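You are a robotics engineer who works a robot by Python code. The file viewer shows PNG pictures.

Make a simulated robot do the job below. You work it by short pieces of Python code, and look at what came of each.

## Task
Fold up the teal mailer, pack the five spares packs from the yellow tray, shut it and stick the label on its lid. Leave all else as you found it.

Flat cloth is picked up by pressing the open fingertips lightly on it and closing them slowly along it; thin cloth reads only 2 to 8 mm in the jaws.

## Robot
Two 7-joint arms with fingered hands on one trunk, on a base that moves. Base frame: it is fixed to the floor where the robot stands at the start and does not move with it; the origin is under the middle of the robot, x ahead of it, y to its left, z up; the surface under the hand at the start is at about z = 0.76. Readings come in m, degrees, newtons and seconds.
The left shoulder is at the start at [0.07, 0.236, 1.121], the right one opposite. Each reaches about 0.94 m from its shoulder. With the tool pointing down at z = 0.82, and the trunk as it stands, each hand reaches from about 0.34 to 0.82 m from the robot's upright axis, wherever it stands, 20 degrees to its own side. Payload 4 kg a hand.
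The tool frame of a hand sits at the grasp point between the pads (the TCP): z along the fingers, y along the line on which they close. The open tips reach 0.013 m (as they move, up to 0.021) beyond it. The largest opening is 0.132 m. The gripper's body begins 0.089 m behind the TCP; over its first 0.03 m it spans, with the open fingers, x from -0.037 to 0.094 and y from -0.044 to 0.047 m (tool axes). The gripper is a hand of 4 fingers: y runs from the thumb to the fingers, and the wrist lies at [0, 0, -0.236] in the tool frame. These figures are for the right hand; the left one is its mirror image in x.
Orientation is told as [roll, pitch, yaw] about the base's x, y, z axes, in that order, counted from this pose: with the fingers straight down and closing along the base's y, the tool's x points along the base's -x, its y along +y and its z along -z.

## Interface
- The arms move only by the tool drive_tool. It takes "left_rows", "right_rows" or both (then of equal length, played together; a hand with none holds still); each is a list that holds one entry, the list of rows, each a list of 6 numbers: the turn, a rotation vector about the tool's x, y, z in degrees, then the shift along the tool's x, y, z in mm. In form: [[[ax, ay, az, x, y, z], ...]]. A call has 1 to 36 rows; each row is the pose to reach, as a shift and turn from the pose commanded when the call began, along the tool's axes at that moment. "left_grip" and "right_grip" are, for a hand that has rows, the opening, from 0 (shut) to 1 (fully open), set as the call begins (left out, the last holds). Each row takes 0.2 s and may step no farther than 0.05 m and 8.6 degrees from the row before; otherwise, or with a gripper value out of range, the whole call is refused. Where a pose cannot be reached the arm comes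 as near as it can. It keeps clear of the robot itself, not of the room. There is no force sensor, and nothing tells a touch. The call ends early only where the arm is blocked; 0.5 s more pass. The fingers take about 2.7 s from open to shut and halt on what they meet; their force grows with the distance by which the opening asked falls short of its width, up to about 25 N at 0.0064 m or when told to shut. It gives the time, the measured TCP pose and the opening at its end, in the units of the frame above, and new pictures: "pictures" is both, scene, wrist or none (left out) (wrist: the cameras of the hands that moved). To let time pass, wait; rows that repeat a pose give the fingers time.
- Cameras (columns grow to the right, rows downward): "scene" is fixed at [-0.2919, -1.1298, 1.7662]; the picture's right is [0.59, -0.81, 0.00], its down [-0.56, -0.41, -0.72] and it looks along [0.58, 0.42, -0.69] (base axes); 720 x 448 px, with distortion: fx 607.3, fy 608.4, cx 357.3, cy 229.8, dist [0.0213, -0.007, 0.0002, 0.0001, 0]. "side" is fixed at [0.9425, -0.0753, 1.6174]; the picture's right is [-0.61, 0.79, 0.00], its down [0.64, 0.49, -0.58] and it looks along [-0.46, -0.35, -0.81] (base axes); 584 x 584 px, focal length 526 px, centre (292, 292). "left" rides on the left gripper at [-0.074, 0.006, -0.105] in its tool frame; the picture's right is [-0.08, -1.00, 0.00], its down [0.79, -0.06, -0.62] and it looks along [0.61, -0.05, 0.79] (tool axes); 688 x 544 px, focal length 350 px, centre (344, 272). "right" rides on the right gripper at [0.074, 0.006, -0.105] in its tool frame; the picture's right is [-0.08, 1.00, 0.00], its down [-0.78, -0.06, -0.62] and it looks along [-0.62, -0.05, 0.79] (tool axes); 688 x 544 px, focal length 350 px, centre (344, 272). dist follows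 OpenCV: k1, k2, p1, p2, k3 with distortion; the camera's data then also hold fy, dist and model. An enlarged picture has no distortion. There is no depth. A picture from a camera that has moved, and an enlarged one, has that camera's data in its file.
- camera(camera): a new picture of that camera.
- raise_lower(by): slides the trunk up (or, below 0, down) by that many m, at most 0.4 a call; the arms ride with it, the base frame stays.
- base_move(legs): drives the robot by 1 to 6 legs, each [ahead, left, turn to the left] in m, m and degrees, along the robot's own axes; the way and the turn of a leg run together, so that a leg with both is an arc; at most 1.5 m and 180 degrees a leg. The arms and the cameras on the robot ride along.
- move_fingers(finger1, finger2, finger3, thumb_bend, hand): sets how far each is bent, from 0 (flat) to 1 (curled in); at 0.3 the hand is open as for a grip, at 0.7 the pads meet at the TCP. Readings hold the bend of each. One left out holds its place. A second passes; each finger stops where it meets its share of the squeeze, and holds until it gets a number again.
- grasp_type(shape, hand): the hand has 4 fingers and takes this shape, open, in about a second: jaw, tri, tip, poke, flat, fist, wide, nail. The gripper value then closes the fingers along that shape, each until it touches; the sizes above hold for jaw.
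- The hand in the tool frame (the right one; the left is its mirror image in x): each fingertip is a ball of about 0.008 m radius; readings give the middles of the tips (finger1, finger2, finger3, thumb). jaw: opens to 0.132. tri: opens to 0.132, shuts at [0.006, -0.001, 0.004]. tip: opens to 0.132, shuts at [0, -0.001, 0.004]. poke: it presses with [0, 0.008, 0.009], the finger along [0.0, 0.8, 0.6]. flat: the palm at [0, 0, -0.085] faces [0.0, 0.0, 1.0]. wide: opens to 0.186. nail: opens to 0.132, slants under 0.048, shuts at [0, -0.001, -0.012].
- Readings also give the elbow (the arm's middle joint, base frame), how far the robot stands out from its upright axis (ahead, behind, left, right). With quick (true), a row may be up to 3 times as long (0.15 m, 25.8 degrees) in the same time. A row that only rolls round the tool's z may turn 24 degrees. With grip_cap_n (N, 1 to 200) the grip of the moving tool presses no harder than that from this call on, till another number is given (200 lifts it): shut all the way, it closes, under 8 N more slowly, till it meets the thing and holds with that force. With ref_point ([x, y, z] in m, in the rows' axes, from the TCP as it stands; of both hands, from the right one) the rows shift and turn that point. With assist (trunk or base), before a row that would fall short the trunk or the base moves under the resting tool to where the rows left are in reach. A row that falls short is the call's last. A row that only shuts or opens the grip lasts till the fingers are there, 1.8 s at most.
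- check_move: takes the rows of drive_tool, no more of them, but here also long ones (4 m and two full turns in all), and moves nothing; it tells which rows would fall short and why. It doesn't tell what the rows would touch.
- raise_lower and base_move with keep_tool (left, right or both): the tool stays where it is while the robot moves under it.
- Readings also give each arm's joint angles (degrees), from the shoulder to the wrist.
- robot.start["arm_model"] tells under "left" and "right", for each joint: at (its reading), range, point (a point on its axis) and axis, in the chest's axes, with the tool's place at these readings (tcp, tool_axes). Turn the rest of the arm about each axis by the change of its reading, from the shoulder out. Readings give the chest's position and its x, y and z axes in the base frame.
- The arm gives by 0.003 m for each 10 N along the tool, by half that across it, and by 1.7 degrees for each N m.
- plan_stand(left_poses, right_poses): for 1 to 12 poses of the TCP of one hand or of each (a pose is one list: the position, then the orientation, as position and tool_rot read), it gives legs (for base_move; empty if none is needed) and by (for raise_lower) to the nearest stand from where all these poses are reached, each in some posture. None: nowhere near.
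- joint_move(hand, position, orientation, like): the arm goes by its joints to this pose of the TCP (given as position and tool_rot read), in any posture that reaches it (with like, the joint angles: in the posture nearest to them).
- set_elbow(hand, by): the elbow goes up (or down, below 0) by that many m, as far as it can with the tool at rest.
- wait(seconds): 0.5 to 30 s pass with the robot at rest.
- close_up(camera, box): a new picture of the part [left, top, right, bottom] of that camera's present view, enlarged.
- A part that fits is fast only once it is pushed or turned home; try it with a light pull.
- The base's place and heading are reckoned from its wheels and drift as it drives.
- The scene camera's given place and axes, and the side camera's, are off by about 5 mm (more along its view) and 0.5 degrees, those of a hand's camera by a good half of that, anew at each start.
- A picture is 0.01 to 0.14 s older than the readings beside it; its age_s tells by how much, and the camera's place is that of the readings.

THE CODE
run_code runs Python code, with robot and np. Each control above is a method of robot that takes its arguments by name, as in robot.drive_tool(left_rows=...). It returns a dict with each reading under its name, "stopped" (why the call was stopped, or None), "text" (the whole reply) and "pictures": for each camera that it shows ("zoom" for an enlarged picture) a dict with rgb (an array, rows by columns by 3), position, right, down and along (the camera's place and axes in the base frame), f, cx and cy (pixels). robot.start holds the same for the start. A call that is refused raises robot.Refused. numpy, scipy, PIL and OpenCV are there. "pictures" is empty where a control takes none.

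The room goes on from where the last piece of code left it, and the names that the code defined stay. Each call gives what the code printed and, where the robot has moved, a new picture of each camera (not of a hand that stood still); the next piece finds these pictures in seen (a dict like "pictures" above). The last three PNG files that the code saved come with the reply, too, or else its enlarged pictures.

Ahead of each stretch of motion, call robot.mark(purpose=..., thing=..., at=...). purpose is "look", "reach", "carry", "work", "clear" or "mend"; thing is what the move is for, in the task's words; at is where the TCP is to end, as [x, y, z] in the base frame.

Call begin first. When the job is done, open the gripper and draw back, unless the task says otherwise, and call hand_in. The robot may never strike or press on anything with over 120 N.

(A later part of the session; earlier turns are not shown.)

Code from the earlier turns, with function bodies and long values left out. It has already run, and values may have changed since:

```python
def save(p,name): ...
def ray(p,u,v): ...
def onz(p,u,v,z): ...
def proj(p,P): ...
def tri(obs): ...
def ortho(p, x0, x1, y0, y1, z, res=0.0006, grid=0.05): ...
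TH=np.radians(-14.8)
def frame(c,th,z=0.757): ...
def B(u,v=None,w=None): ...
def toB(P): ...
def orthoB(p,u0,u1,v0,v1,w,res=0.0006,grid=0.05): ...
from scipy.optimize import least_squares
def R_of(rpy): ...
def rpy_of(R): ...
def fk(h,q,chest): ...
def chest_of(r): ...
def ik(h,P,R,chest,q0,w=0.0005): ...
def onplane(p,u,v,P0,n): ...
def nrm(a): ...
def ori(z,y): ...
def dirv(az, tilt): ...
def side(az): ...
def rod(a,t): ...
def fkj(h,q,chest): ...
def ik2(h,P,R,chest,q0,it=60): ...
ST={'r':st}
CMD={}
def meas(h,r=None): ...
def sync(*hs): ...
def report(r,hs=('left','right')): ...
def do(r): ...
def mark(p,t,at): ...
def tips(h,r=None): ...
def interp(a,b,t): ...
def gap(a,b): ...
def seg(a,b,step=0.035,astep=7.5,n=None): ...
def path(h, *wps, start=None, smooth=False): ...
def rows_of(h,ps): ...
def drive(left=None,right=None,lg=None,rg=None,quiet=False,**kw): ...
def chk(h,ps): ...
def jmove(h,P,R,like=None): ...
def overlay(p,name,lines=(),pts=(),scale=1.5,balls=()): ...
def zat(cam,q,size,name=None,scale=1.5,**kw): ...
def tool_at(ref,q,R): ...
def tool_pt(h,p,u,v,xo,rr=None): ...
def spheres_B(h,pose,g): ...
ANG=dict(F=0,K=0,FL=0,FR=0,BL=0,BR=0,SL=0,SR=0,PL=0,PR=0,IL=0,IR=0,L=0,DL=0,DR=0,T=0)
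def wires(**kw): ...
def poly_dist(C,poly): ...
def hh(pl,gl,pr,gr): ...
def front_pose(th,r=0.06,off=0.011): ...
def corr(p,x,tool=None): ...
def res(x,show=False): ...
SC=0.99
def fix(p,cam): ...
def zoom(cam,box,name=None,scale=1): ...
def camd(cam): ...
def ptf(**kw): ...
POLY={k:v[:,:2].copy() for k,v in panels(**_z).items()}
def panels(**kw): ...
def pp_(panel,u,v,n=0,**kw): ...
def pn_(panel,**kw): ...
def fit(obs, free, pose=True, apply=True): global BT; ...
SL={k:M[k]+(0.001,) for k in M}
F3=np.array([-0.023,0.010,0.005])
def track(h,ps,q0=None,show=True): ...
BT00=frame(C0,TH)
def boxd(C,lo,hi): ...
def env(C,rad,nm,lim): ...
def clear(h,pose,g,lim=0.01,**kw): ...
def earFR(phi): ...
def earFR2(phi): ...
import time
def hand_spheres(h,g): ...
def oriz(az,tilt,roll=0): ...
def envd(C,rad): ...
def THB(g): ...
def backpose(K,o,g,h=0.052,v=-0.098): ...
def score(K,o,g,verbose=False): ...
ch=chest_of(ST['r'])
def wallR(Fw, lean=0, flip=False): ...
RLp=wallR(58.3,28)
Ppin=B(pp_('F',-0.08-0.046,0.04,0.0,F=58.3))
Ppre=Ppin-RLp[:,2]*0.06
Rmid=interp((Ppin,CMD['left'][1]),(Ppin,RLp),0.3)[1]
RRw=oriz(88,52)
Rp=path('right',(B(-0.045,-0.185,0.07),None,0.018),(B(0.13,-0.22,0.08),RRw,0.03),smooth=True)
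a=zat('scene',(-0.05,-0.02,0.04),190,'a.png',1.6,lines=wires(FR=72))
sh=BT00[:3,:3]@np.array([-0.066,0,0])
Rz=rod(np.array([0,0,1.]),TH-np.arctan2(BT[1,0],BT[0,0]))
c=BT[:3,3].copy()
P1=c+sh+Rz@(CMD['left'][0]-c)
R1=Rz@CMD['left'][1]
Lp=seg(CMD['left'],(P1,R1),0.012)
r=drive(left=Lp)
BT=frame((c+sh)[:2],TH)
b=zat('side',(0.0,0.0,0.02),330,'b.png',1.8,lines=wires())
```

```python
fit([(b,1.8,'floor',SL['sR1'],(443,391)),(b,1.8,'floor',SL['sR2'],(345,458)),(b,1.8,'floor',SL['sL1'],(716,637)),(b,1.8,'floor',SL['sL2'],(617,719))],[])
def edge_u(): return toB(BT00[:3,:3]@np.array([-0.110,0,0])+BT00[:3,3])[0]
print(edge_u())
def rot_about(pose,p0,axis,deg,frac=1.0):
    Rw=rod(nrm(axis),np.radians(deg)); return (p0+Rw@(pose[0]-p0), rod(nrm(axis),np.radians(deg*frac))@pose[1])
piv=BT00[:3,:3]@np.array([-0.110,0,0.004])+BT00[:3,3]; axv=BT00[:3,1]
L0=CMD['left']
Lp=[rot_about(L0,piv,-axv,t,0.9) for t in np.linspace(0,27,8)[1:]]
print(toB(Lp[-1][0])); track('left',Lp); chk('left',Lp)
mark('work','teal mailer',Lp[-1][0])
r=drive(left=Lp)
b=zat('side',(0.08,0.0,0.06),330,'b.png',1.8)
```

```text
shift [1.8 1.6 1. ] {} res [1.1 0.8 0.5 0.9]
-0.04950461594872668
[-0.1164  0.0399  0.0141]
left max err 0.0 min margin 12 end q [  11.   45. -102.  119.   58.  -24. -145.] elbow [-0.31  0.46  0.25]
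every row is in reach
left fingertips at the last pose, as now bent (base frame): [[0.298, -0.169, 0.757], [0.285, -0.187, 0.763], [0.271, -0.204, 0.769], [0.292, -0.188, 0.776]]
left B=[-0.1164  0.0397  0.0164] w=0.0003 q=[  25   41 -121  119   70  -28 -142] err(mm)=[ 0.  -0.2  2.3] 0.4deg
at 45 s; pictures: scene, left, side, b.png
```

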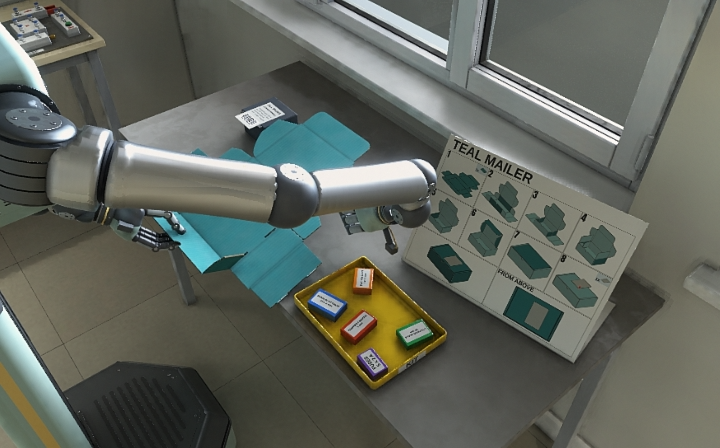

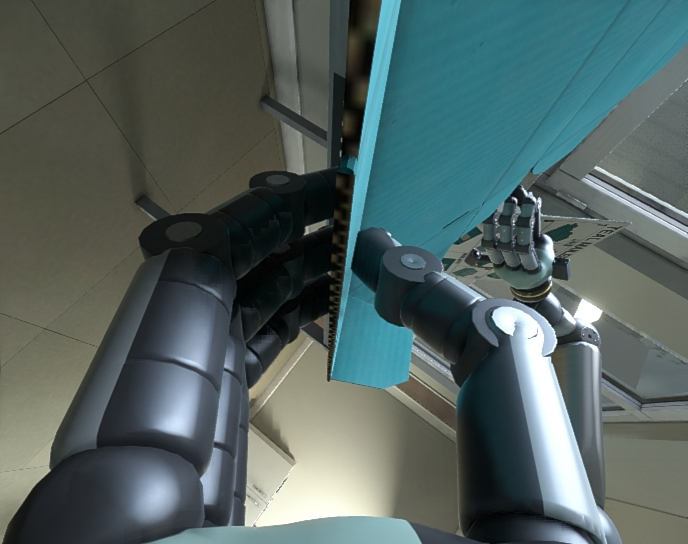

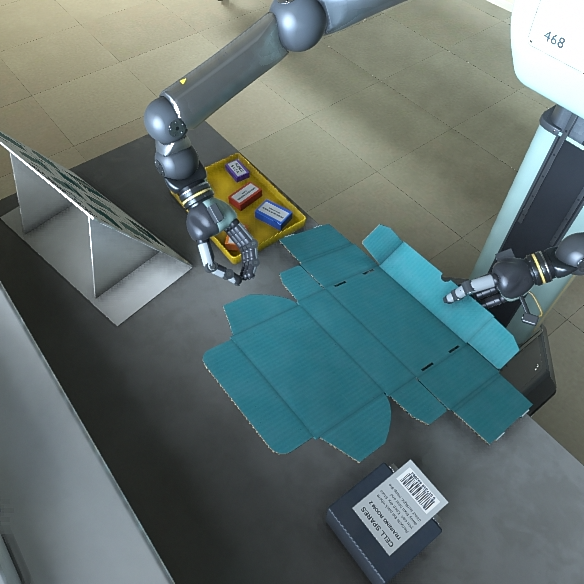

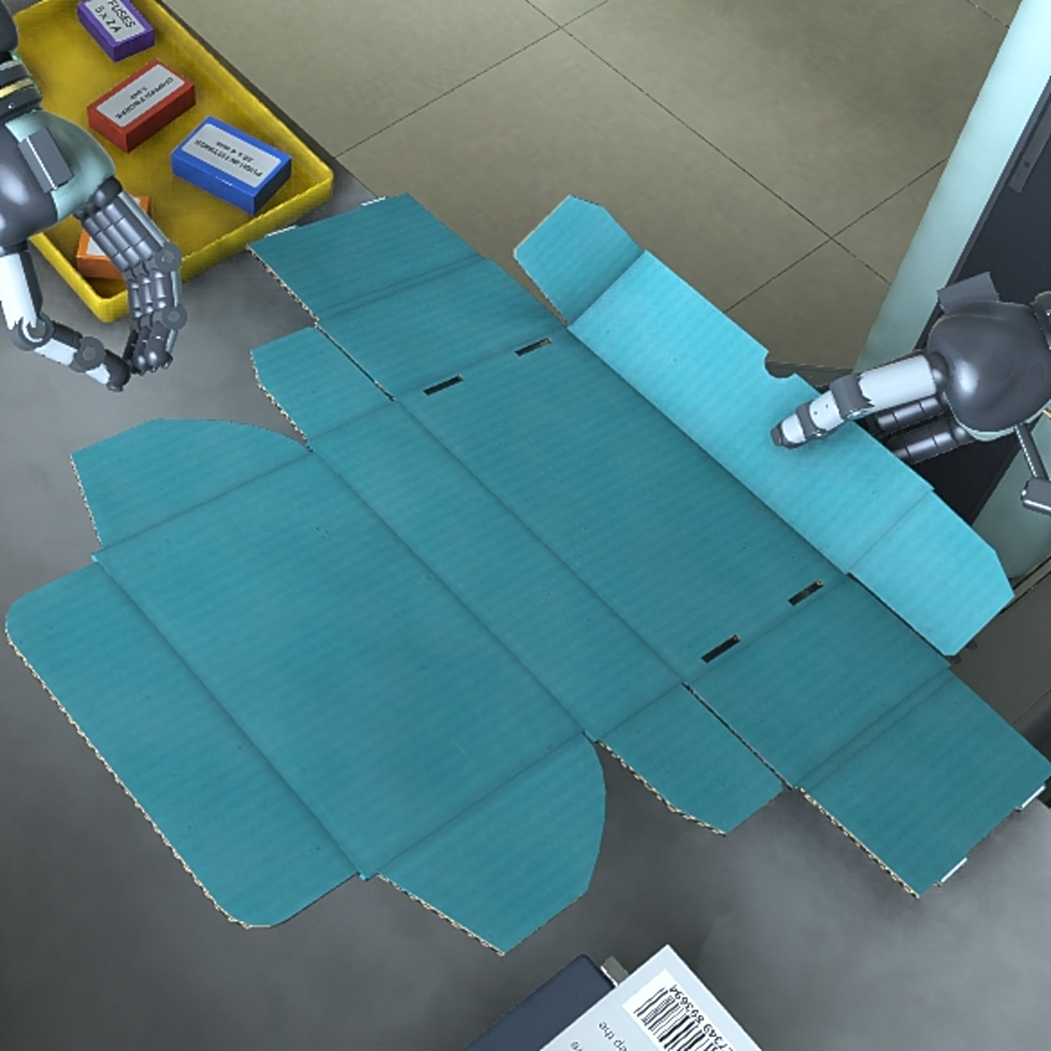

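```python
ANG['PIT']=0.0; EU=[edge_u()]
_ptf=ptf
def ptf(**kw):
    T=_ptf(**kw); pit=kw.get('PIT',ANG['PIT'])
    if pit==0: return T
    R=rod(np.array([0,-1.,0]),np.radians(pit)); p0=np.array([EU[0],0,0.004])
    return {k:(R@v[0],R@(v[1]-p0)+p0) for k,v in T.items()}
a=zat('scene',(0.2,-0.02,0.1),190,'a.png',1.6)
BTs=BT.copy(); ANG['PIT']=20.
ob=[(b,1.8,'floor',SL['sR1'],(533,348)),(b,1.8,'floor',SL['sR2'],(443,385)),(b,1.8,'floor',SL['sL1'],(806,593)),(b,1.8,'floor',SL['sL2'],(721,648)),
(b,1.8,'K',(.154,-.111),(312,450)),(b,1.8,'K',(.154,.111),(583,735)),(b,1.8,'DR',(.280,-.175),(72,455)),(b,1.8,'DL',(.280,.175),(503,953)),(b,1.8,'L',(.309,-.111),(93,558)),(b,1.8,'L',(.309,.111),(364,878)),
(b,1.8,'F',(-.154,-.119),(645,250)),(b,1.8,'F',(-.154,.119),(933,489)),(b,1.8,'IR',(.074,-.275),(248,246)),(b,1.8,'IL',(.074,.275),(918,895))]
fit(ob,['PIT','K','L','F'],pose=True)
overlay(b,'b.png',lines=wires(),scale=1.8); overlay(a,'a.png',lines=wires(),scale=1.6);
```

```text
shift [ 1.  -0.2 -0.2] {'PIT': np.float64(18.6), 'K': np.float64(-4.3), 'L': np.float64(0.9), 'F': np.float64(45.9)} res [0.4 0.9 0.7 0.2 1.9 2.1 1.3 1.  1.4 0.5 0.5 0.9 0.8 0.8]
at 45 s; pictures: b.png, a.png
```

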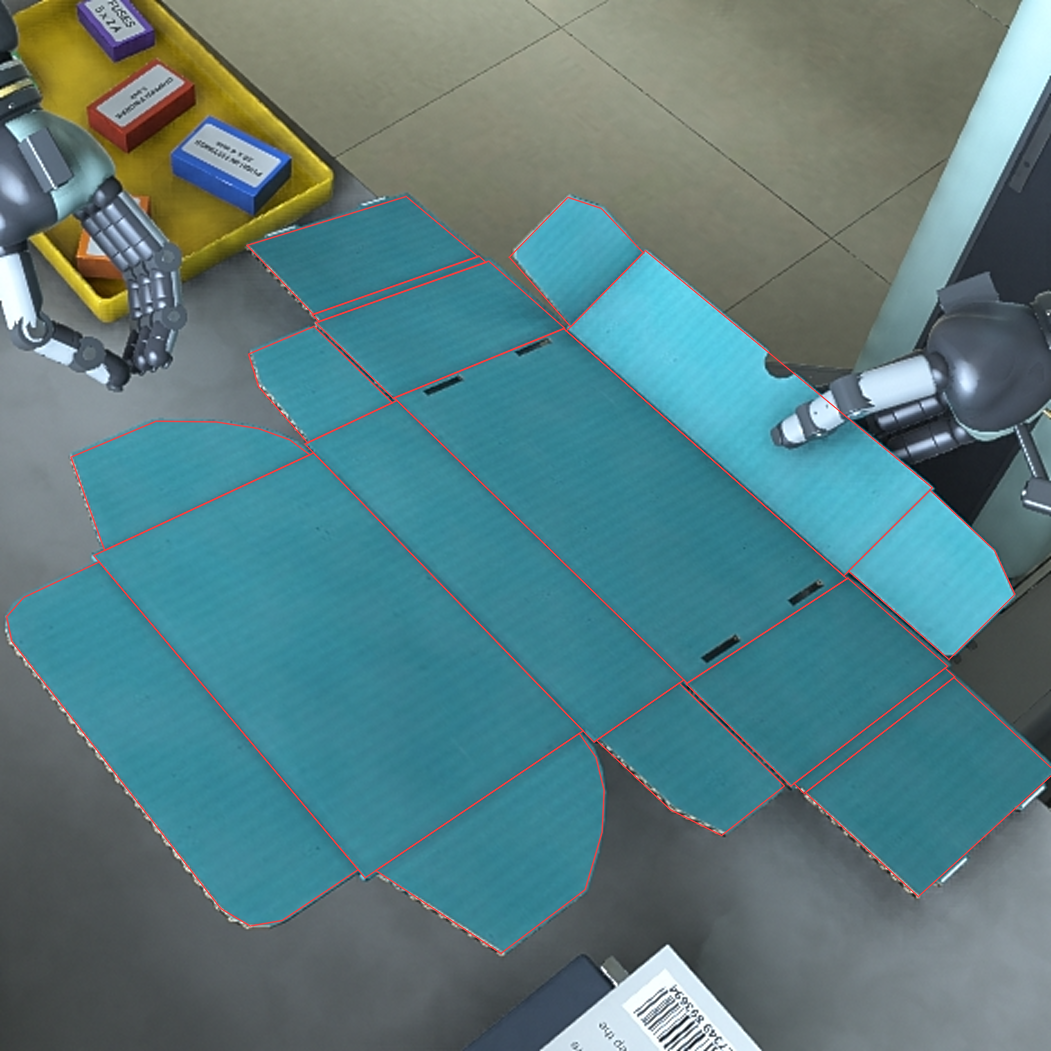

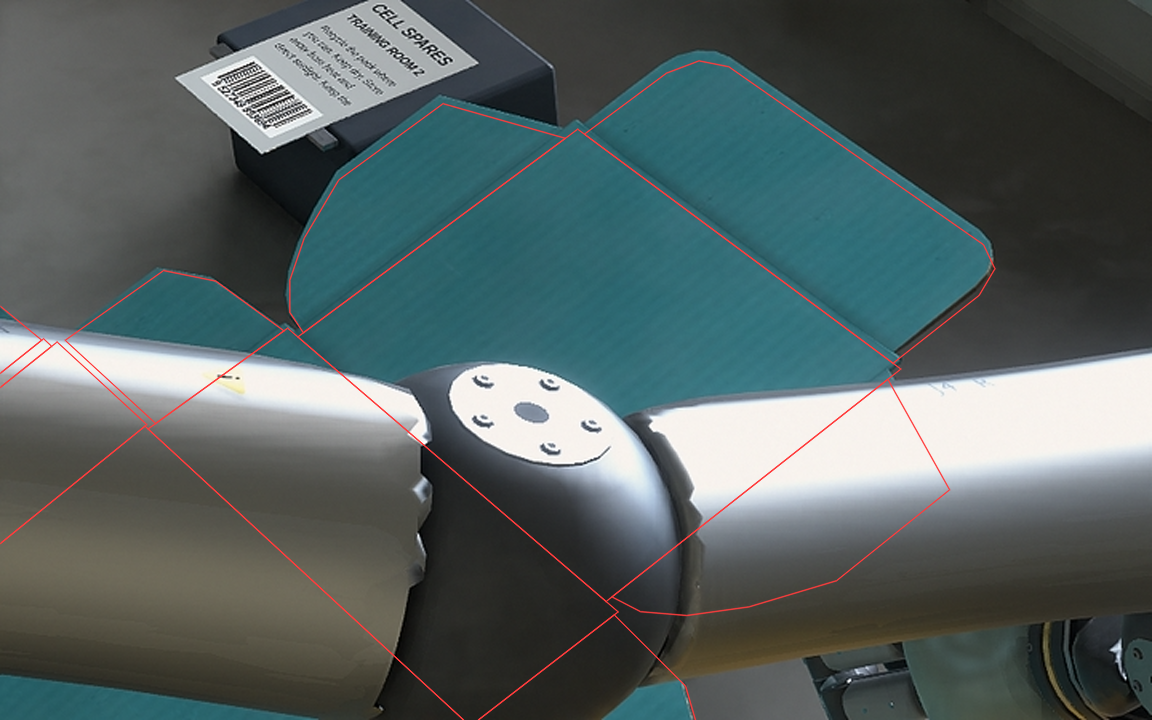

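```python
LEN=dict(F=.238,K=.238,FL=.068,FR=.068,BL=.068,BR=.068,SL=.16,SR=.16,PL=.155,PR=.155,IL=.155,IR=.155,L=.222,DL=.145,DR=.145,T=.21,PIT=0.0)
P2={k:v*SC for k,v in POLY.items()}
PE={k:(v,np.roll(v,-1,0)-v) for k,v in P2.items()}
def pdist(C,k,T):
    Q=(C-T[1])@T[0]; a,e=PE[k]; r=Q[:,None,:2]-a[None]
    cr=e[None,:,0]*r[...,1]-e[None,:,1]*r[...,0]; ins=(cr>=0).all(1)|(cr<=0).all(1)
    t=np.clip((r*e[None]).sum(2)/(e*e).sum(1)[None],0,1); dv=r-t[...,None]*e[None]; dd=(dv**2).sum(2); j=dd.argmin(1)
    vec=np.c_[np.where(ins[:,None],0,dv[np.arange(len(C)),j]),Q[:,2]]
    return np.linalg.norm(vec,axis=1),vec@T[0].T
def simulate(steps,free,rest,state,pans,every=1,extra=None,sub=0.003):
    # steps: list of dicts hand->(pose,grip); frictionless, elastic with half of each bend set
    x=np.array([state[k] for k in free],float); kk=np.array([2.7*LEN[k] for k in free]); r0=np.array([rest[k] for k in free],float); Kc=4000.; prev=None; log=[]
    for n,stp in enumerate(steps):
        cur={h:spheres_B(h,p,round(g,2)) for h,(p,g) in stp.items()}
        C1=np.vstack([c[0] for c in cur.values()]); rad=np.concatenate([c[1] for c in cur.values()]); nm=sum([[h[0]+':'+s for s in c[2]] for h,c in cur.items()],[])
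        m=1 if prev is None else int(np.ceil(np.linalg.norm(C1-prev,axis=1)[rad<0.03].max()/sub))or 1
        for i in range(m):
            C=C1 if prev is None else prev+(C1-prev)*(i+1)/m
            def rs(y):
                kw=dict(state);kw.update(zip(free,y));T=ptf(**kw)
                o=[np.sqrt(kk)*np.radians(y-r0),0.05*np.radians(y-x)]+[np.sqrt(Kc)*np.maximum(0,rad+0.001-pdist(C,k,T[k])[0]) for k in pans]
                if extra: o.append(np.sqrt(Kc)*extra(T))
                return np.concatenate(o)
            s=least_squares(rs,x,max_nfev=8,diff_step=None,x_scale=3.0,bounds=(x-9,x+9)); x=s.x
            r0=np.maximum(r0,np.minimum(58,x-35))
        prev=C1; kw=dict(state);kw.update(zip(free,x));T=ptf(**kw); cs=[];Ft=np.zeros(3)
        for k in pans:
            d,vec=pdist(C,k,T[k]); pen=np.maximum(0,rad+0.001-d)
            if pen.max()>1e-4:
                f=-(Kc*pen[:,None]*vec/np.maximum(d,1e-6)[:,None]).sum(0); Ft+=f; cs.append('%s<%s %.1fN'%(k,nm[pen.argmax()],np.linalg.norm(f)))
        log.append(kw)
        if n%every==0 or n==len(steps)-1: print(n,' '.join('%s=%.0f'%kv for kv in zip(free,x)),Ft.round(1),', '.join(cs),' '.join(env(C,rad,nm,0.004)))
    return log
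def rp(q,o): R=oriz(*o); return (tool_at(F3,q,R),R)
REST=dict(ANG); REST.update(PIT=0,K=0,L=0,F=55)
ent=path('right',rp((0.21,-0.195,0.064),(88,57,0))+(0.015,),rp((0.21,-0.14,0.064),(88,57,0))+(0.012,))
for p in ent: print(clear('right',p,0.03))
way=[((0.21,-0.14,0.064),(88,57,0)),((0.19,-0.115,0.064),(92,56,0)),((0.15,-0.098,0.066),(98,54,5)),((0.115,-0.09,0.067),(104,52,12)),((0.092,-0.088,0.068),(108,50,20)),((0.074,-0.088,0.067),(110,50,24))]
fold=path('right',*[rp(*w)+(0.008,) for w in way[1:]],start=rp(*way[0]))
t0=time.time()
stt=dict(REST);stt.update(K=25,L=12,DR=15)
lg_=simulate([{'right':(p,0.03)} for p in [rp(*way[0])]+fold],['K','L','DR','BR'],REST,stt,['K','L','DR','BR'])
print(time.time()-t0); track('right',ent+fold);
```

```text
DR:f3.2.50 4
DR:f3.2.25 -2
DR:f3.2.00 -8
DR:f3.2.00 -10
0 K=25 L=12 DR=24 BR=0 [-0.7  1.8  1.8] DR<r:f3.1.25 2.6N 
1 K=26 L=12 DR=26 BR=0 [-1.   2.1  2.1] DR<r:f3.1.25 3.1N 
2 K=28 L=12 DR=29 BR=0 [-1.3  2.4  2.2] DR<r:f3.1.00 3.5N 
3 K=32 L=15 DR=25 BR=0 [-2.1  1.3  1.9] DR<r:f3.1.00 3.1N 
4 K=35 L=16 DR=24 BR=0 [-2.5  1.4  2. ] DR<r:f3.1.00 3.5N 
5 K=38 L=16 DR=24 BR=0 [-2.7  1.5  2. ] DR<r:f3.1.00 3.7N 
6 K=42 L=15 DR=23 BR=0 [-2.9  1.5  1.9] DR<r:f3.1.00 3.8N 
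7 K=46 L=14 DR=22 BR=0 [-3.1  1.4  1.8] DR<r:f3.1.00 3.9N 
8 K=50 L=14 DR=20 BR=0 [-3.3  1.4  1.6] DR<r:f3.1.00 4.0N 
9 K=54 L=13 DR=19 BR=0 [-3.5  1.3  1.5] DR<r:f3.1.00 4.0N 
10 K=59 L=12 DR=17 BR=0 [-3.7  1.2  1.3] DR<r:f3.1.00 4.1N 
11 K=63 L=12 DR=17 BR=-0 [-3.8  1.2  1.1] DR<r:f3.1.00 4.2N 
12 K=67 L=11 DR=15 BR=1 [-3.9  1.1  0.8] DR<r:f3.1.00 4.2N 
13 K=71 L=10 DR=14 BR=3 [-3.9  1.   0.6] DR<r:f3.1.00 4.1N 
14 K=76 L=10 DR=13 BR=5 [-3.9  0.9  0.3] DR<r:f3.1.00 4.0N 
15 K=80 L=9 DR=11 BR=8 [-4.4  0.8  0.1] DR<r:f3.1.00 3.9N, BR<r:f1.1.00 0.6N 
16 K=84 L=9 DR=10 BR=11 [-4.4  0.8 -0.1] DR<r:f3.1.00 3.7N, BR<r:f1.1.00 0.8N 
17 K=87 L=7 DR=8 BR=13 [-4.6  0.8 -0.4] DR<r:f3.1.00 3.0N, BR<r:f2.1.50 1.7N 
18 K=92 L=3 DR=8 BR=15 [-5.2  1.7  0.3] DR<r:f2.1.00 2.4N, BR<r:f2.1.75 3.2N 
19 K=97 L=2 DR=6 BR=17 [-7.2  2.3 -0.4] K<r:f2.2.00 1.2N, DR<r:f2.1.00 1.6N, BR<r:f1.2.00 4.8N 
20 K=106 L=0 DR=0 BR=15 [-16.    4.1  -4.5] K<r:f1.3.00 5.2N, BR<r:f1.3.00 12.0N 
21 K=116 L=0 DR=0 BR=10 [-18.8   4.4  -9.3] K<r:f1.3.00 8.0N, BR<r:f1.3.00 13.5N 
22 K=126 L=0 DR=0 BR=9 [-18.8   5.  -13.6] K<r:f1.3.00 9.9N, BR<r:f1.3.00 13.9N 
5.487397193908691
right max err 0.0 min margin 19 end q [ 67.  35. -95.  67. -57.  40. -54.] elbow [-0.09 -0.41  0.4 ]
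at 45 s; pictures: none, as the robot has not moved
```

```python
RLhold=ori(dirv(-20,30),-side(-20))
FL2=np.array([0,0.0175,0.005])   # middle fingertip at opening 0.15
Lhold=(tool_at(FL2,(0.0,-0.015,0.0165),RLhold),RLhold)
print(clear('left',Lhold,0.15,PIT=0,K=100,L=10,F=55,lim=0.02)); print(ik2('left',*Lhold,ch,ST['r']['left_joint angles'],40)[:3])
way=[((0.21,-0.14,0.064),(88,57,0)),((0.185,-0.115,0.066),(92,56,3)),((0.15,-0.098,0.070),(98,54,12)),((0.115,-0.088,0.074),(104,53,25)),((0.092,-0.085,0.076),(108,52,34)),((0.074,-0.085,0.076),(110,52,40))]
fold=path('right',*[rp(*w)+(0.008,) for w in way[1:]],start=rp(*way[0]))
lg_=simulate([{'right':(p,0.03),'left':(Lhold,0.15)} for p in [rp(*way[0])]+fold],['K','L','DR','BR'],REST,stt,['K','L','DR','BR','T'])
track('right',ent+fold);
```

```text
floor:f1.3.00 2, L:th.1.00 16, table:f1.3.00 4
(array([  14.7239,   20.3154,  -53.4623,  112.8269,  -31.372 ,  -78.9397, -109.449 ]), np.float64(2.9665415424374373e-13), np.float64(31.173148099137492))
0 K=25 L=12 DR=24 BR=0 [-0.7  1.8  1.8] DR<r:f3.1.25 2.6N 
1 K=27 L=12 DR=25 BR=0 [-1.1  1.9  2. ] DR<r:f3.1.25 3.0N 
2 K=27 L=12 DR=30 BR=0 [-1.1  2.7  2.2] DR<r:f3.1.00 3.6N 
3 K=31 L=15 DR=27 BR=0 [-2.   1.4  1.9] DR<r:f3.1.00 3.1N 
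4 K=34 L=16 DR=26 BR=0 [-2.3  1.5  2. ] DR<r:f3.1.00 3.4N 
5 K=37 L=16 DR=25 BR=0 [-2.7  1.6  2. ] DR<r:f3.1.00 3.7N 
6 K=41 L=16 DR=24 BR=0 [-2.9  1.5  1.9] DR<r:f3.1.00 3.7N 
7 K=45 L=15 DR=22 BR=0 [-3.   1.4  1.7] DR<r:f3.1.00 3.8N 
8 K=49 L=15 DR=20 BR=0 [-3.2  1.3  1.6] DR<r:f3.1.00 3.8N 
9 K=53 L=14 DR=19 BR=0 [-3.3  1.2  1.4] DR<r:f3.1.00 3.8N 
10 K=56 L=14 DR=17 BR=0 [-3.4  1.1  1.2] DR<r:f3.1.00 3.8N 
11 K=60 L=14 DR=15 BR=1 [-3.5  1.   1. ] DR<r:f3.1.00 3.8N 
12 K=65 L=13 DR=13 BR=5 [-3.9  0.9  0.7] DR<r:f3.1.00 3.6N, BR<r:f1.1.00 0.4N 
13 K=69 L=12 DR=11 BR=9 [-4.   0.8  0.5] DR<r:f3.1.00 3.4N, BR<r:f1.1.00 0.7N 
14 K=73 L=10 DR=12 BR=13 [-4.3  1.1  0.4] DR<r:f3.1.00 3.4N, BR<r:f1.1.00 1.1N 
15 K=77 L=7 DR=14 BR=16 [-4.7  1.2 -0. ] DR<r:f2.1.00 3.4N, BR<r:f1.1.00 1.5N 
16 K=82 L=6 DR=13 BR=19 [-4.9  1.4  0.2] DR<r:f2.1.00 3.1N, BR<r:f1.1.25 2.0N 
17 K=87 L=5 DR=11 BR=21 [-5.2  1.5 -0.1] DR<r:f2.1.00 2.6N, BR<r:f1.1.50 2.9N 
18 K=93 L=2 DR=5 BR=21 [-6.6  2.2 -0.4] DR<r:f2.1.00 1.1N, BR<r:f1.2.00 5.9N 
19 K=101 L=0 DR=0 BR=16 [-9.4  2.5 -1.8] K<r:f1.2.75 1.8N, BR<r:f1.2.00 8.1N 
20 K=108 L=0 DR=0 BR=8 [-11.5   1.3  -3.8] K<r:f1.2.75 4.9N, BR<r:f1.2.75 7.3N 
21 K=115 L=-11 DR=0 BR=5 [-17.1  -0.2  -9.1] K<r:f1.3.00 11.6N, L<l:th.1.00 4.5N, BR<r:f1.3.00 12.3N 
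22 K=121 L=-30 DR=2 BR=5 [-19.5  -1.3 -20.4] K<r:f1.3.00 19.9N, L<l:th.1.00 14.6N, BR<r:f1.3.00 20.2N 
23 K=125 L=-42 DR=11 BR=11 [-12.4   1.1 -49.4] K<r:f1.3.00 32.4N, L<l:th.1.75 42.1N, DR<r:f1.1.00 2.0N, BR<r:f1.3.00 40.1N 
right max err 0.0 min margin 19 end q [ 67.  37. -93.  69. -58.  40. -38.] elbow [-0.1  -0.42  0.39]
at 45 s; pictures: none, as the robot has not moved
```

```python
way=[((0.21,-0.14,0.064),(88,57,0)),((0.185,-0.115,0.066),(90,56,-3)),((0.15,-0.098,0.068),(94,55,-8)),((0.115,-0.088,0.070),(99,54,-14)),((0.092,-0.085,0.070),(104,53,-18)),((0.078,-0.085,0.069),(107,52,-22))]
fold=path('right',*[rp(*w)+(0.008,) for w in way[1:]],start=rp(*way[0]))
lg_=simulate([{'right':(p,0.03),'left':(Lhold,0.15)} for p in [rp(*way[0])]+fold],['K','L','DR','BR'],REST,stt,['K','L','DR','BR','T'])
track('right',ent+fold);
```

```text
0 K=25 L=12 DR=24 BR=0 [-0.7  1.8  1.8] DR<r:f3.1.25 2.6N 
1 K=27 L=13 DR=25 BR=0 [-1.2  1.8  2. ] DR<r:f3.1.25 2.9N 
2 K=28 L=12 DR=29 BR=0 [-1.1  2.5  2.2] DR<r:f3.1.00 3.5N 
3 K=29 L=12 DR=31 BR=0 [-1.3  2.8  2.4] DR<r:f3.1.00 3.9N 
4 K=34 L=15 DR=27 BR=0 [-2.3  1.6  2. ] DR<r:f3.1.00 3.4N 
5 K=36 L=16 DR=27 BR=0 [-2.7  1.7  2.1] DR<r:f3.1.00 3.8N 
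6 K=40 L=15 DR=26 BR=0 [-2.9  1.7  2. ] DR<r:f3.1.00 3.9N 
7 K=45 L=14 DR=24 BR=0 [-3.1  1.7  1.9] DR<r:f3.1.00 4.0N 
8 K=49 L=13 DR=23 BR=0 [-3.4  1.6  1.8] DR<r:f3.1.00 4.1N 
9 K=54 L=12 DR=21 BR=0 [-3.6  1.5  1.6] DR<r:f3.1.00 4.2N 
10 K=58 L=11 DR=20 BR=0 [-3.8  1.5  1.4] DR<r:f3.1.00 4.3N 
11 K=63 L=10 DR=19 BR=0 [-4.   1.5  1.2] DR<r:f3.1.00 4.4N 
12 K=67 L=10 DR=19 BR=0 [-4.1  1.4  1. ] DR<r:f3.1.00 4.5N 
13 K=71 L=9 DR=18 BR=0 [-4.3  1.4  0.8] DR<r:f3.1.00 4.6N 
14 K=75 L=8 DR=17 BR=0 [-4.4  1.4  0.5] DR<r:f3.1.00 4.7N 
15 K=80 L=8 DR=16 BR=-0 [-4.5  1.3  0.2] DR<r:f3.1.00 4.7N 
16 K=84 L=7 DR=15 BR=-0 [-4.6  1.2 -0.1] DR<r:f3.1.00 4.8N 
17 K=89 L=6 DR=13 BR=-0 [-4.8  1.1 -0.4] DR<r:f3.1.00 4.9N 
18 K=94 L=5 DR=10 BR=-0 [-4.7  0.8 -0.7] DR<r:f3.1.00 4.8N 
19 K=99 L=3 DR=7 BR=-0 [-5.3  0.5 -1.5] K<r:f3.1.75 1.4N, DR<r:f3.1.75 4.1N 
20 K=103 L=2 DR=4 BR=-0 [-6.4  0.3 -2. ] K<r:f3.2.00 2.1N, L<r:f3.2.00 1.4N, DR<r:f3.1.75 3.2N 
right max err 0.0 min margin 19 end q [ 69.  34. -99.  66. -50.  43. -94.] elbow [-0.08 -0.4   0.4 ]
at 45 s; pictures: none, as the robot has not moved
```

```python
ent=path('right',rp((0.21,-0.195,0.060),(88,57,0))+(0.015,),rp((0.21,-0.15,0.058),(88,57,0))+(0.012,),rp((0.21,-0.14,0.064),(88,57,0))+(0.008,),smooth=True)
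print([clear('right',p,0.03) for p in ent])
mark('reach','teal mailer',ent[-1][0])
r=drive(right=ent)
a=zat('scene',(0.2,-0.15,0.07),120,'a.png',1.4,lines=wires())
b=zat('side',(0.15,-0.1,0.06),260,'b.png',1.6,lines=wires())
```

```text
['', '', '', 'table:f1.3.00 9', 'DR:f3.2.50 8, table:f1.3.00 8', 'DR:f3.2.25 2, table:f1.3.00 8', 'DR:f3.2.00 -4, table:f1.3.00 8', 'DR:f3.1.75 -8', 'DR:f3.2.00 -10']
right B=[ 0.2184 -0.1565  0.0475] w=0.0037 q=[ 66  18 -97  19 -56  63 -80] err(mm)=[-1.   0.6  0.1] 0.1deg
at 48 s; pictures: scene, right, side, a.png, b.png
```

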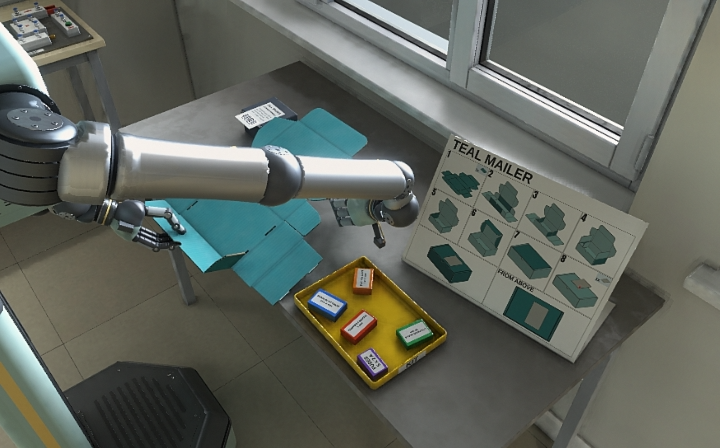

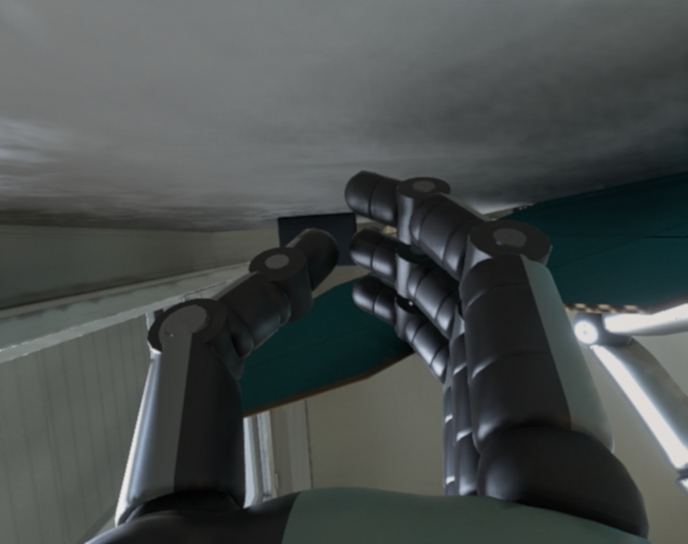

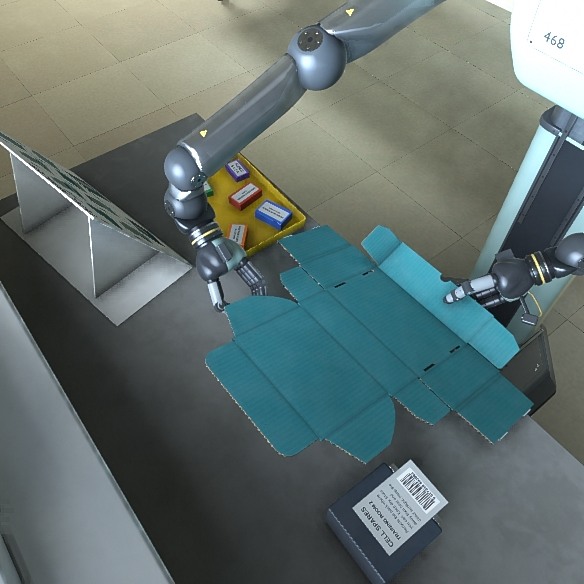

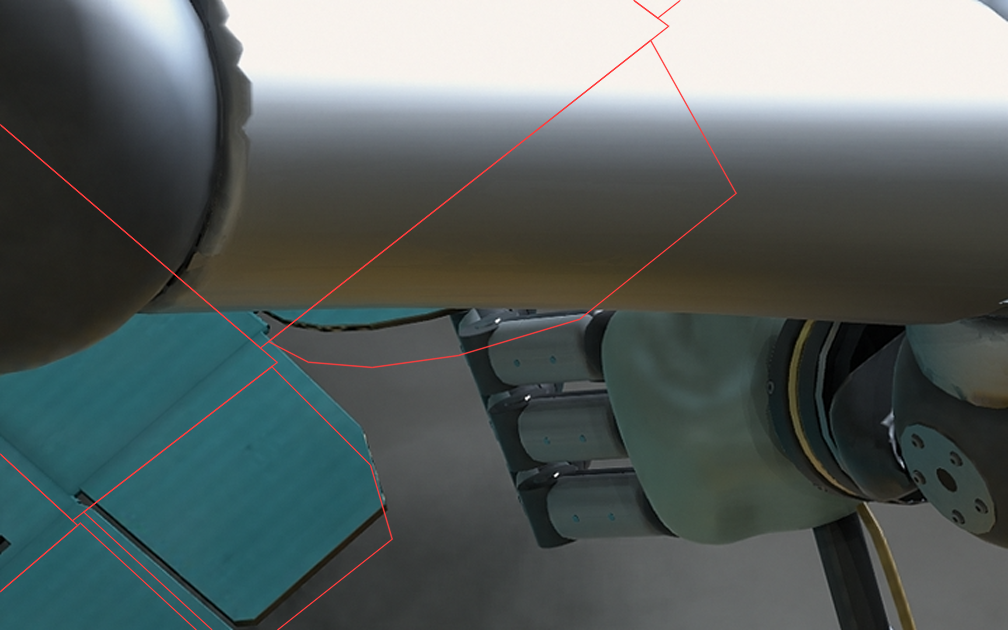

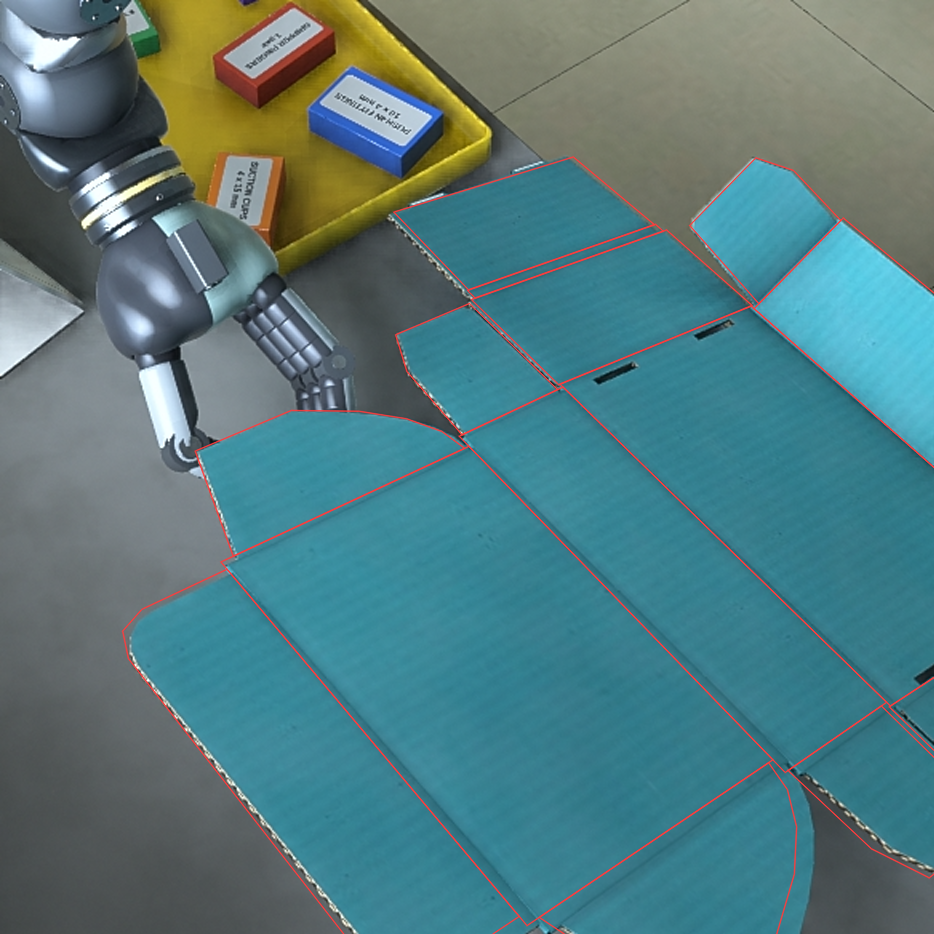

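```python
ANG.update(PIT=20.5,K=0,L=0,F=55)
Lpress=(tool_at(FL2,(0.0,-0.015,0.0085),RLhold),RLhold)
P0,Rc=CMD['left']
Lp=[CMD['left']]*3+path('left',(P0-Rc[:,2]*0.03,None,0.012),(P0-Rc[:,2]*0.055+np.array([0,0,0.015]),interp(CMD['left'],Lpress,0.15)[1],0.02),(B(-0.11,0.045,0.095),interp(CMD['left'],Lpress,0.6)[1],0.03),(tool_at(FL2,(-0.015,-0.012,0.06),RLhold),RLhold,0.03),(tool_at(FL2,(-0.003,-0.015,0.038),RLhold),RLhold,0.012),smooth=True)
for i,p in enumerate(Lp):
    c=clear('left',p,0.15,lim=0.006)
    if c: print(i,c)
Lp+=seg(Lp[-1],Lpress,0.005)
track('left',Lp); chk('left',Lp)
```

```text
0 F:th.3.00 4
1 F:th.3.00 4
2 F:th.3.00 4
3 F:th.3.00 4
4 F:th.3.00 4
5 F:th.3.00 5
7 F:f1.3.00 3
8 F:f1.3.00 3
18 floor:f1.3.00 2
left max err 5.7 min margin 0 end q [  15.   21.  -56.  112.  -24.  -78. -115.] elbow [-0.25  0.34  0.2 ]
left hand would fall short: row 11, 12 (row 11: joint 5, 7 at its end (1 is at the shoulder); short by 0.011 m and 2.0 degrees; another posture of the arm reaches the last pose; with assist the robot looks for a place from which the rows are in reach)
left fingertips at the last pose, as now bent (base frame): [[0.408, -0.253, 0.771], [0.394, -0.271, 0.771], [0.381, -0.29, 0.77], [0.404, -0.278, 0.78]]
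at 48 s; pictures: scene, side
```

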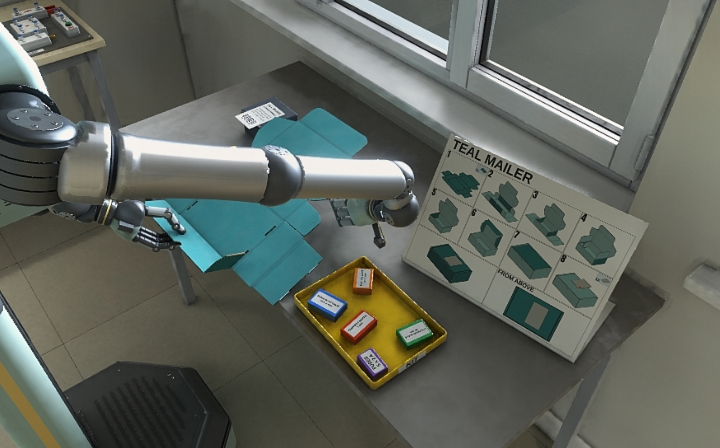

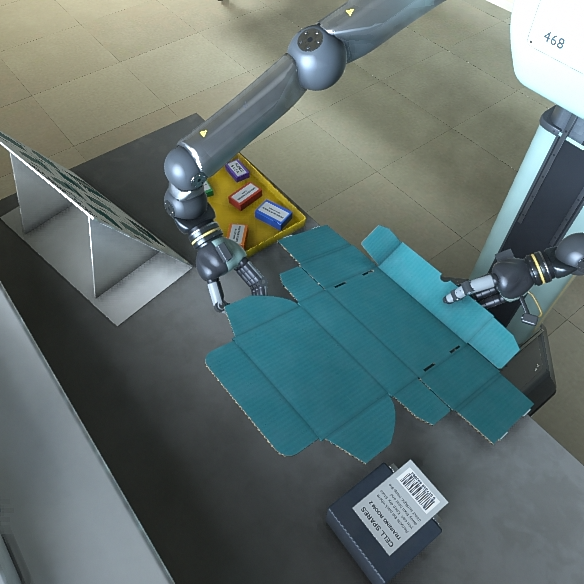

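```python
RLhold=ori(dirv(-32,33),-side(-32))
Lpress=(tool_at(FL2,(0.0,-0.015,0.0085),RLhold),RLhold)
print(clear('left',(tool_at(FL2,(0.0,-0.015,0.0165),RLhold),RLhold),0.15,PIT=0,K=103,L=5,F=55,lim=0.02))
Lp=[CMD['left']]*3+path('left',(P0-Rc[:,2]*0.03,None,0.012),(P0-Rc[:,2]*0.056+np.array([0,0,0.008]),wallR(38,33),0.02),(B(-0.125,0.07,0.088),wallR(48,36),0.03),(B(-0.06,0.03,0.085),wallR(58,32),0.03),(tool_at(FL2,(-0.01,-0.012,0.055),RLhold),RLhold,0.03),(tool_at(FL2,(-0.003,-0.015,0.04),RLhold),RLhold,0.012),smooth=True)
for i,p in enumerate(Lp):
    c=clear('left',p,0.15,lim=0.006)
    if c: print(i,c)
Lp+=seg(Lp[-1],Lpress,0.005)
o=track('left',Lp); print([round(x[2]) for x in o]); chk('left',Lp)
```

```text
floor:f1.3.00 2, L:th.1.00 19, table:f1.3.00 4
0 F:th.3.00 4
1 F:th.3.00 4
2 F:th.3.00 4
3 F:th.3.00 4
4 F:th.3.00 4
5 F:th.3.00 5
7 F:f1.3.00 5
8 F:f1.3.00 -1
19 floor:f1.3.00 3
left max err 0.0 min margin 6 end q [ 44.  30. -84. 113. -41. -61. -80.] elbow [-0.14  0.38  0.29]
[19, 22, 25, 23, 22, 20, 17, 13, 8, 6, 6, 7, 10, 12, 14, 17, 21, 24, 25, 28, 28, 29, 29, 30, 30, 31, 31]
every row is in reach
left fingertips at the last pose, as now bent (base frame): [[0.41, -0.257, 0.772], [0.393, -0.273, 0.771], [0.375, -0.288, 0.771], [0.401, -0.281, 0.781]]
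at 48 s; pictures: scene, side
```

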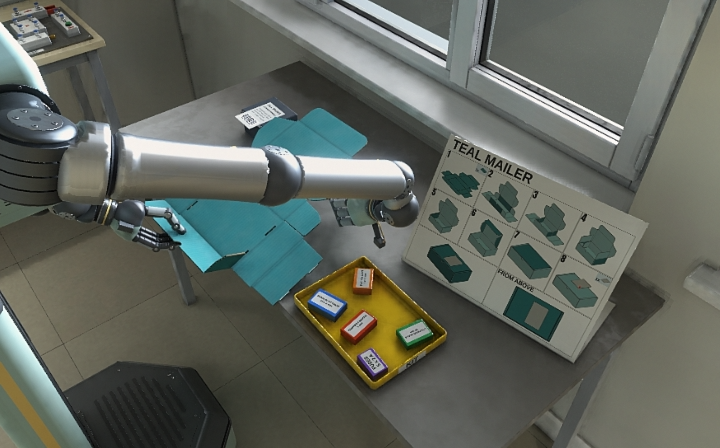

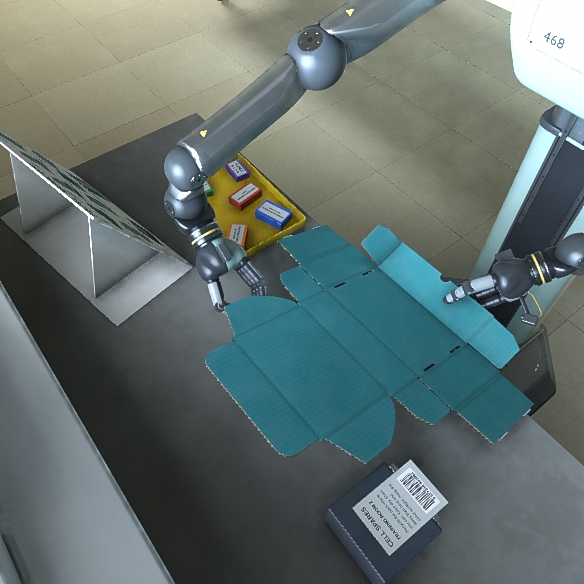

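```python
Lp=[CMD['left']]*2+path('left',(P0-Rc[:,2]*0.035,None,0.014),(P0-Rc[:,2]*0.07+np.array([0,0,0.001]),wallR(37,32),0.018),(B(-0.13,0.072,0.092),wallR(48,36),0.03),(B(-0.06,0.03,0.088),wallR(58,32),0.03),(tool_at(FL2,(-0.01,-0.012,0.058),RLhold),RLhold,0.03),(tool_at(FL2,(-0.003,-0.015,0.043),RLhold),RLhold,0.016),smooth=True)
print([clear('left',p,0.2,lim=0.005) for p in Lp]); chk('left',Lp)
mark('reach','teal mailer',Lpress[0])
r=drive(left=Lp,lg=0.17)
b=zat('side',(0.08,0.0,0.06),330,'b.png',1.8,lines=wires())
```

```text
['', '', '', '', '', '', '', '', '', '', '', '', '', '', '', '', '', '', 'floor:f1.3.00 5']
every row is in reach
left fingertips at the last pose, as now bent (base frame): [[0.407, -0.257, 0.806], [0.39, -0.272, 0.806], [0.373, -0.287, 0.805], [0.398, -0.28, 0.815]]
left B=[ 0.0078 -0.0198  0.0544] w=0.0223 q=[  69   25 -106  118  -50  -55  -48] err(mm)=[ 0.7  1.5 -2.3] 0.3deg
at 53 s; pictures: scene, left, side, b.png
```

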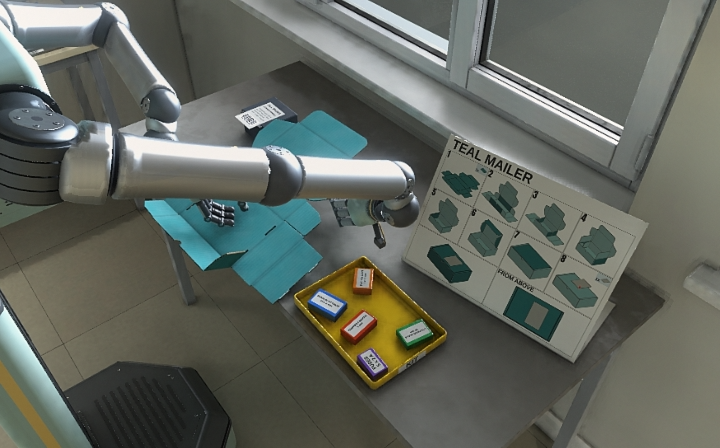

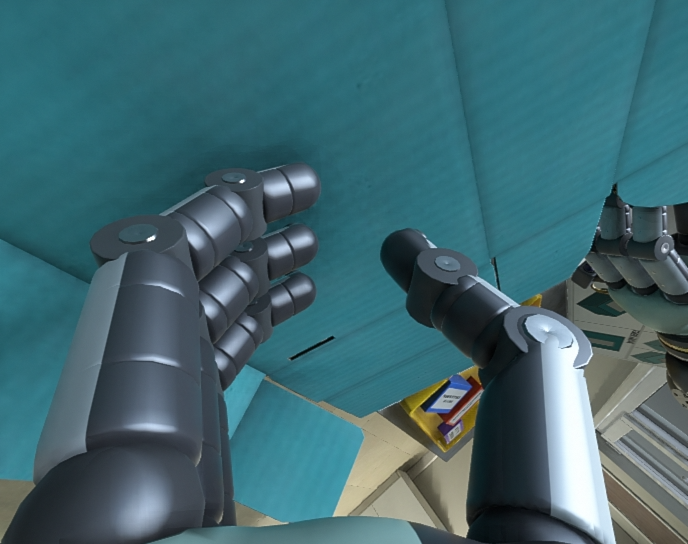

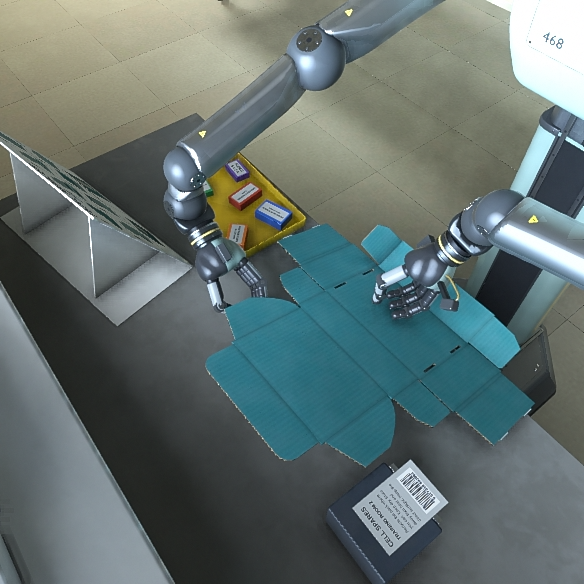

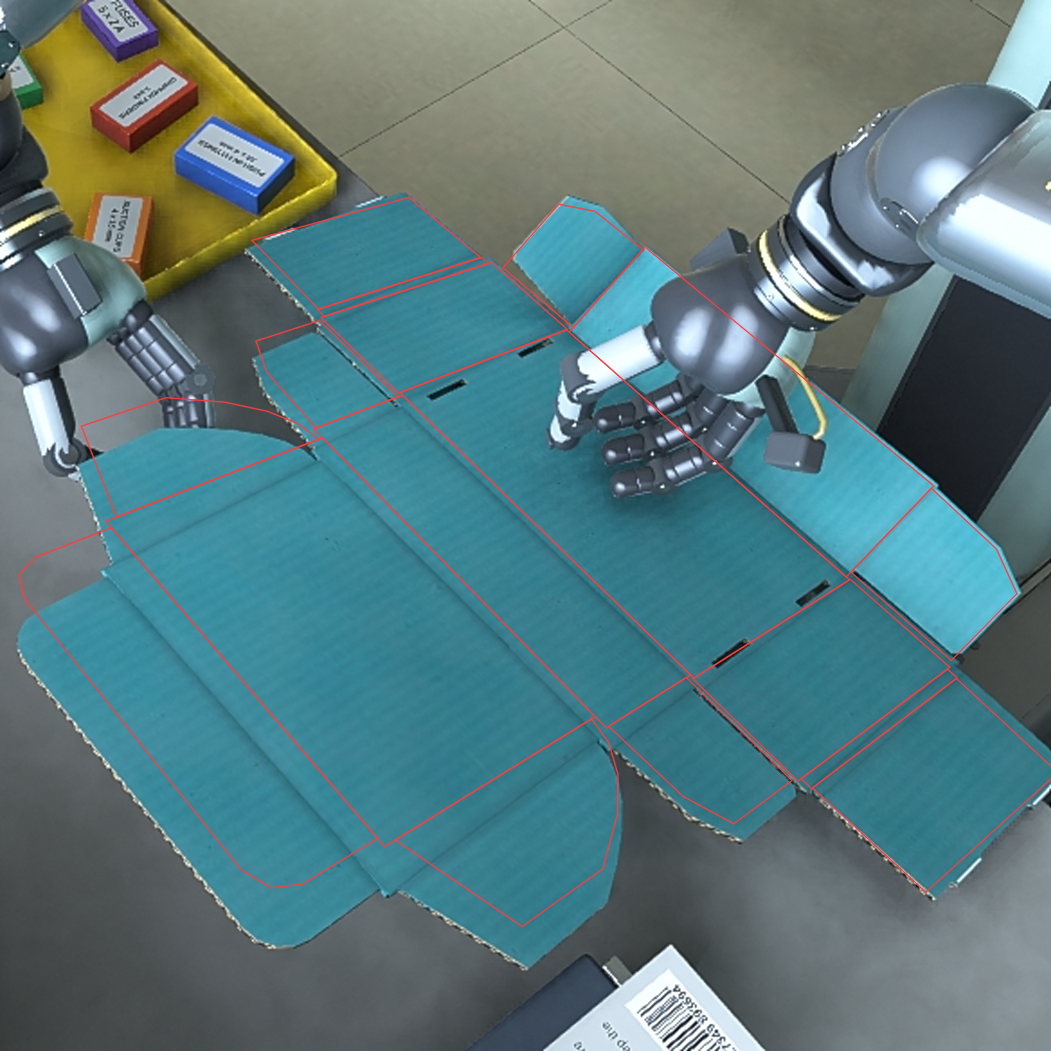

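```python
mark('work','teal mailer',Lpress[0])
Lp=seg(CMD['left'],Lpress,0.005)
Rp=[CMD['right']]*3+seg(CMD['right'],rp((0.205,-0.132,0.064),(88,57,0)),n=3)
r=drive(left=Lp,right=Rp); print(tips('left'),r['left_fingertips'])
ANG.update(PIT=0,K=22,L=10,DR=20)
b=zat('side',(0.08,0.0,0.06),330,'b.png',1.8,lines=wires())
```

```text
left B=[ 0.0091 -0.0203  0.0254] w=0.0213 q=[  68   25 -109  114  -40  -55  -55] err(mm)=[-1.   1.   3.2] 0.4deg
right B=[ 0.2143 -0.1497  0.0465] w=0.0037 q=[ 66  17 -92  18 -61  59 -86] err(mm)=[-0.1 -0.6 -0.9] 0.2deg
[[ 0.0125  0.0058  0.0121]
 [-0.0013 -0.014   0.0126]
 [-0.0122 -0.0341  0.0127]
 [ 0.0253 -0.0304  0.0333]] [[-0.0239, 0.0164, 0.0054], [0.0002, 0.0172, 0.0042], [0.023, 0.0159, 0.0048], [0.0, -0.0203, 0.0037]]
at 55 s; pictures: scene, right, left, side, b.png
```

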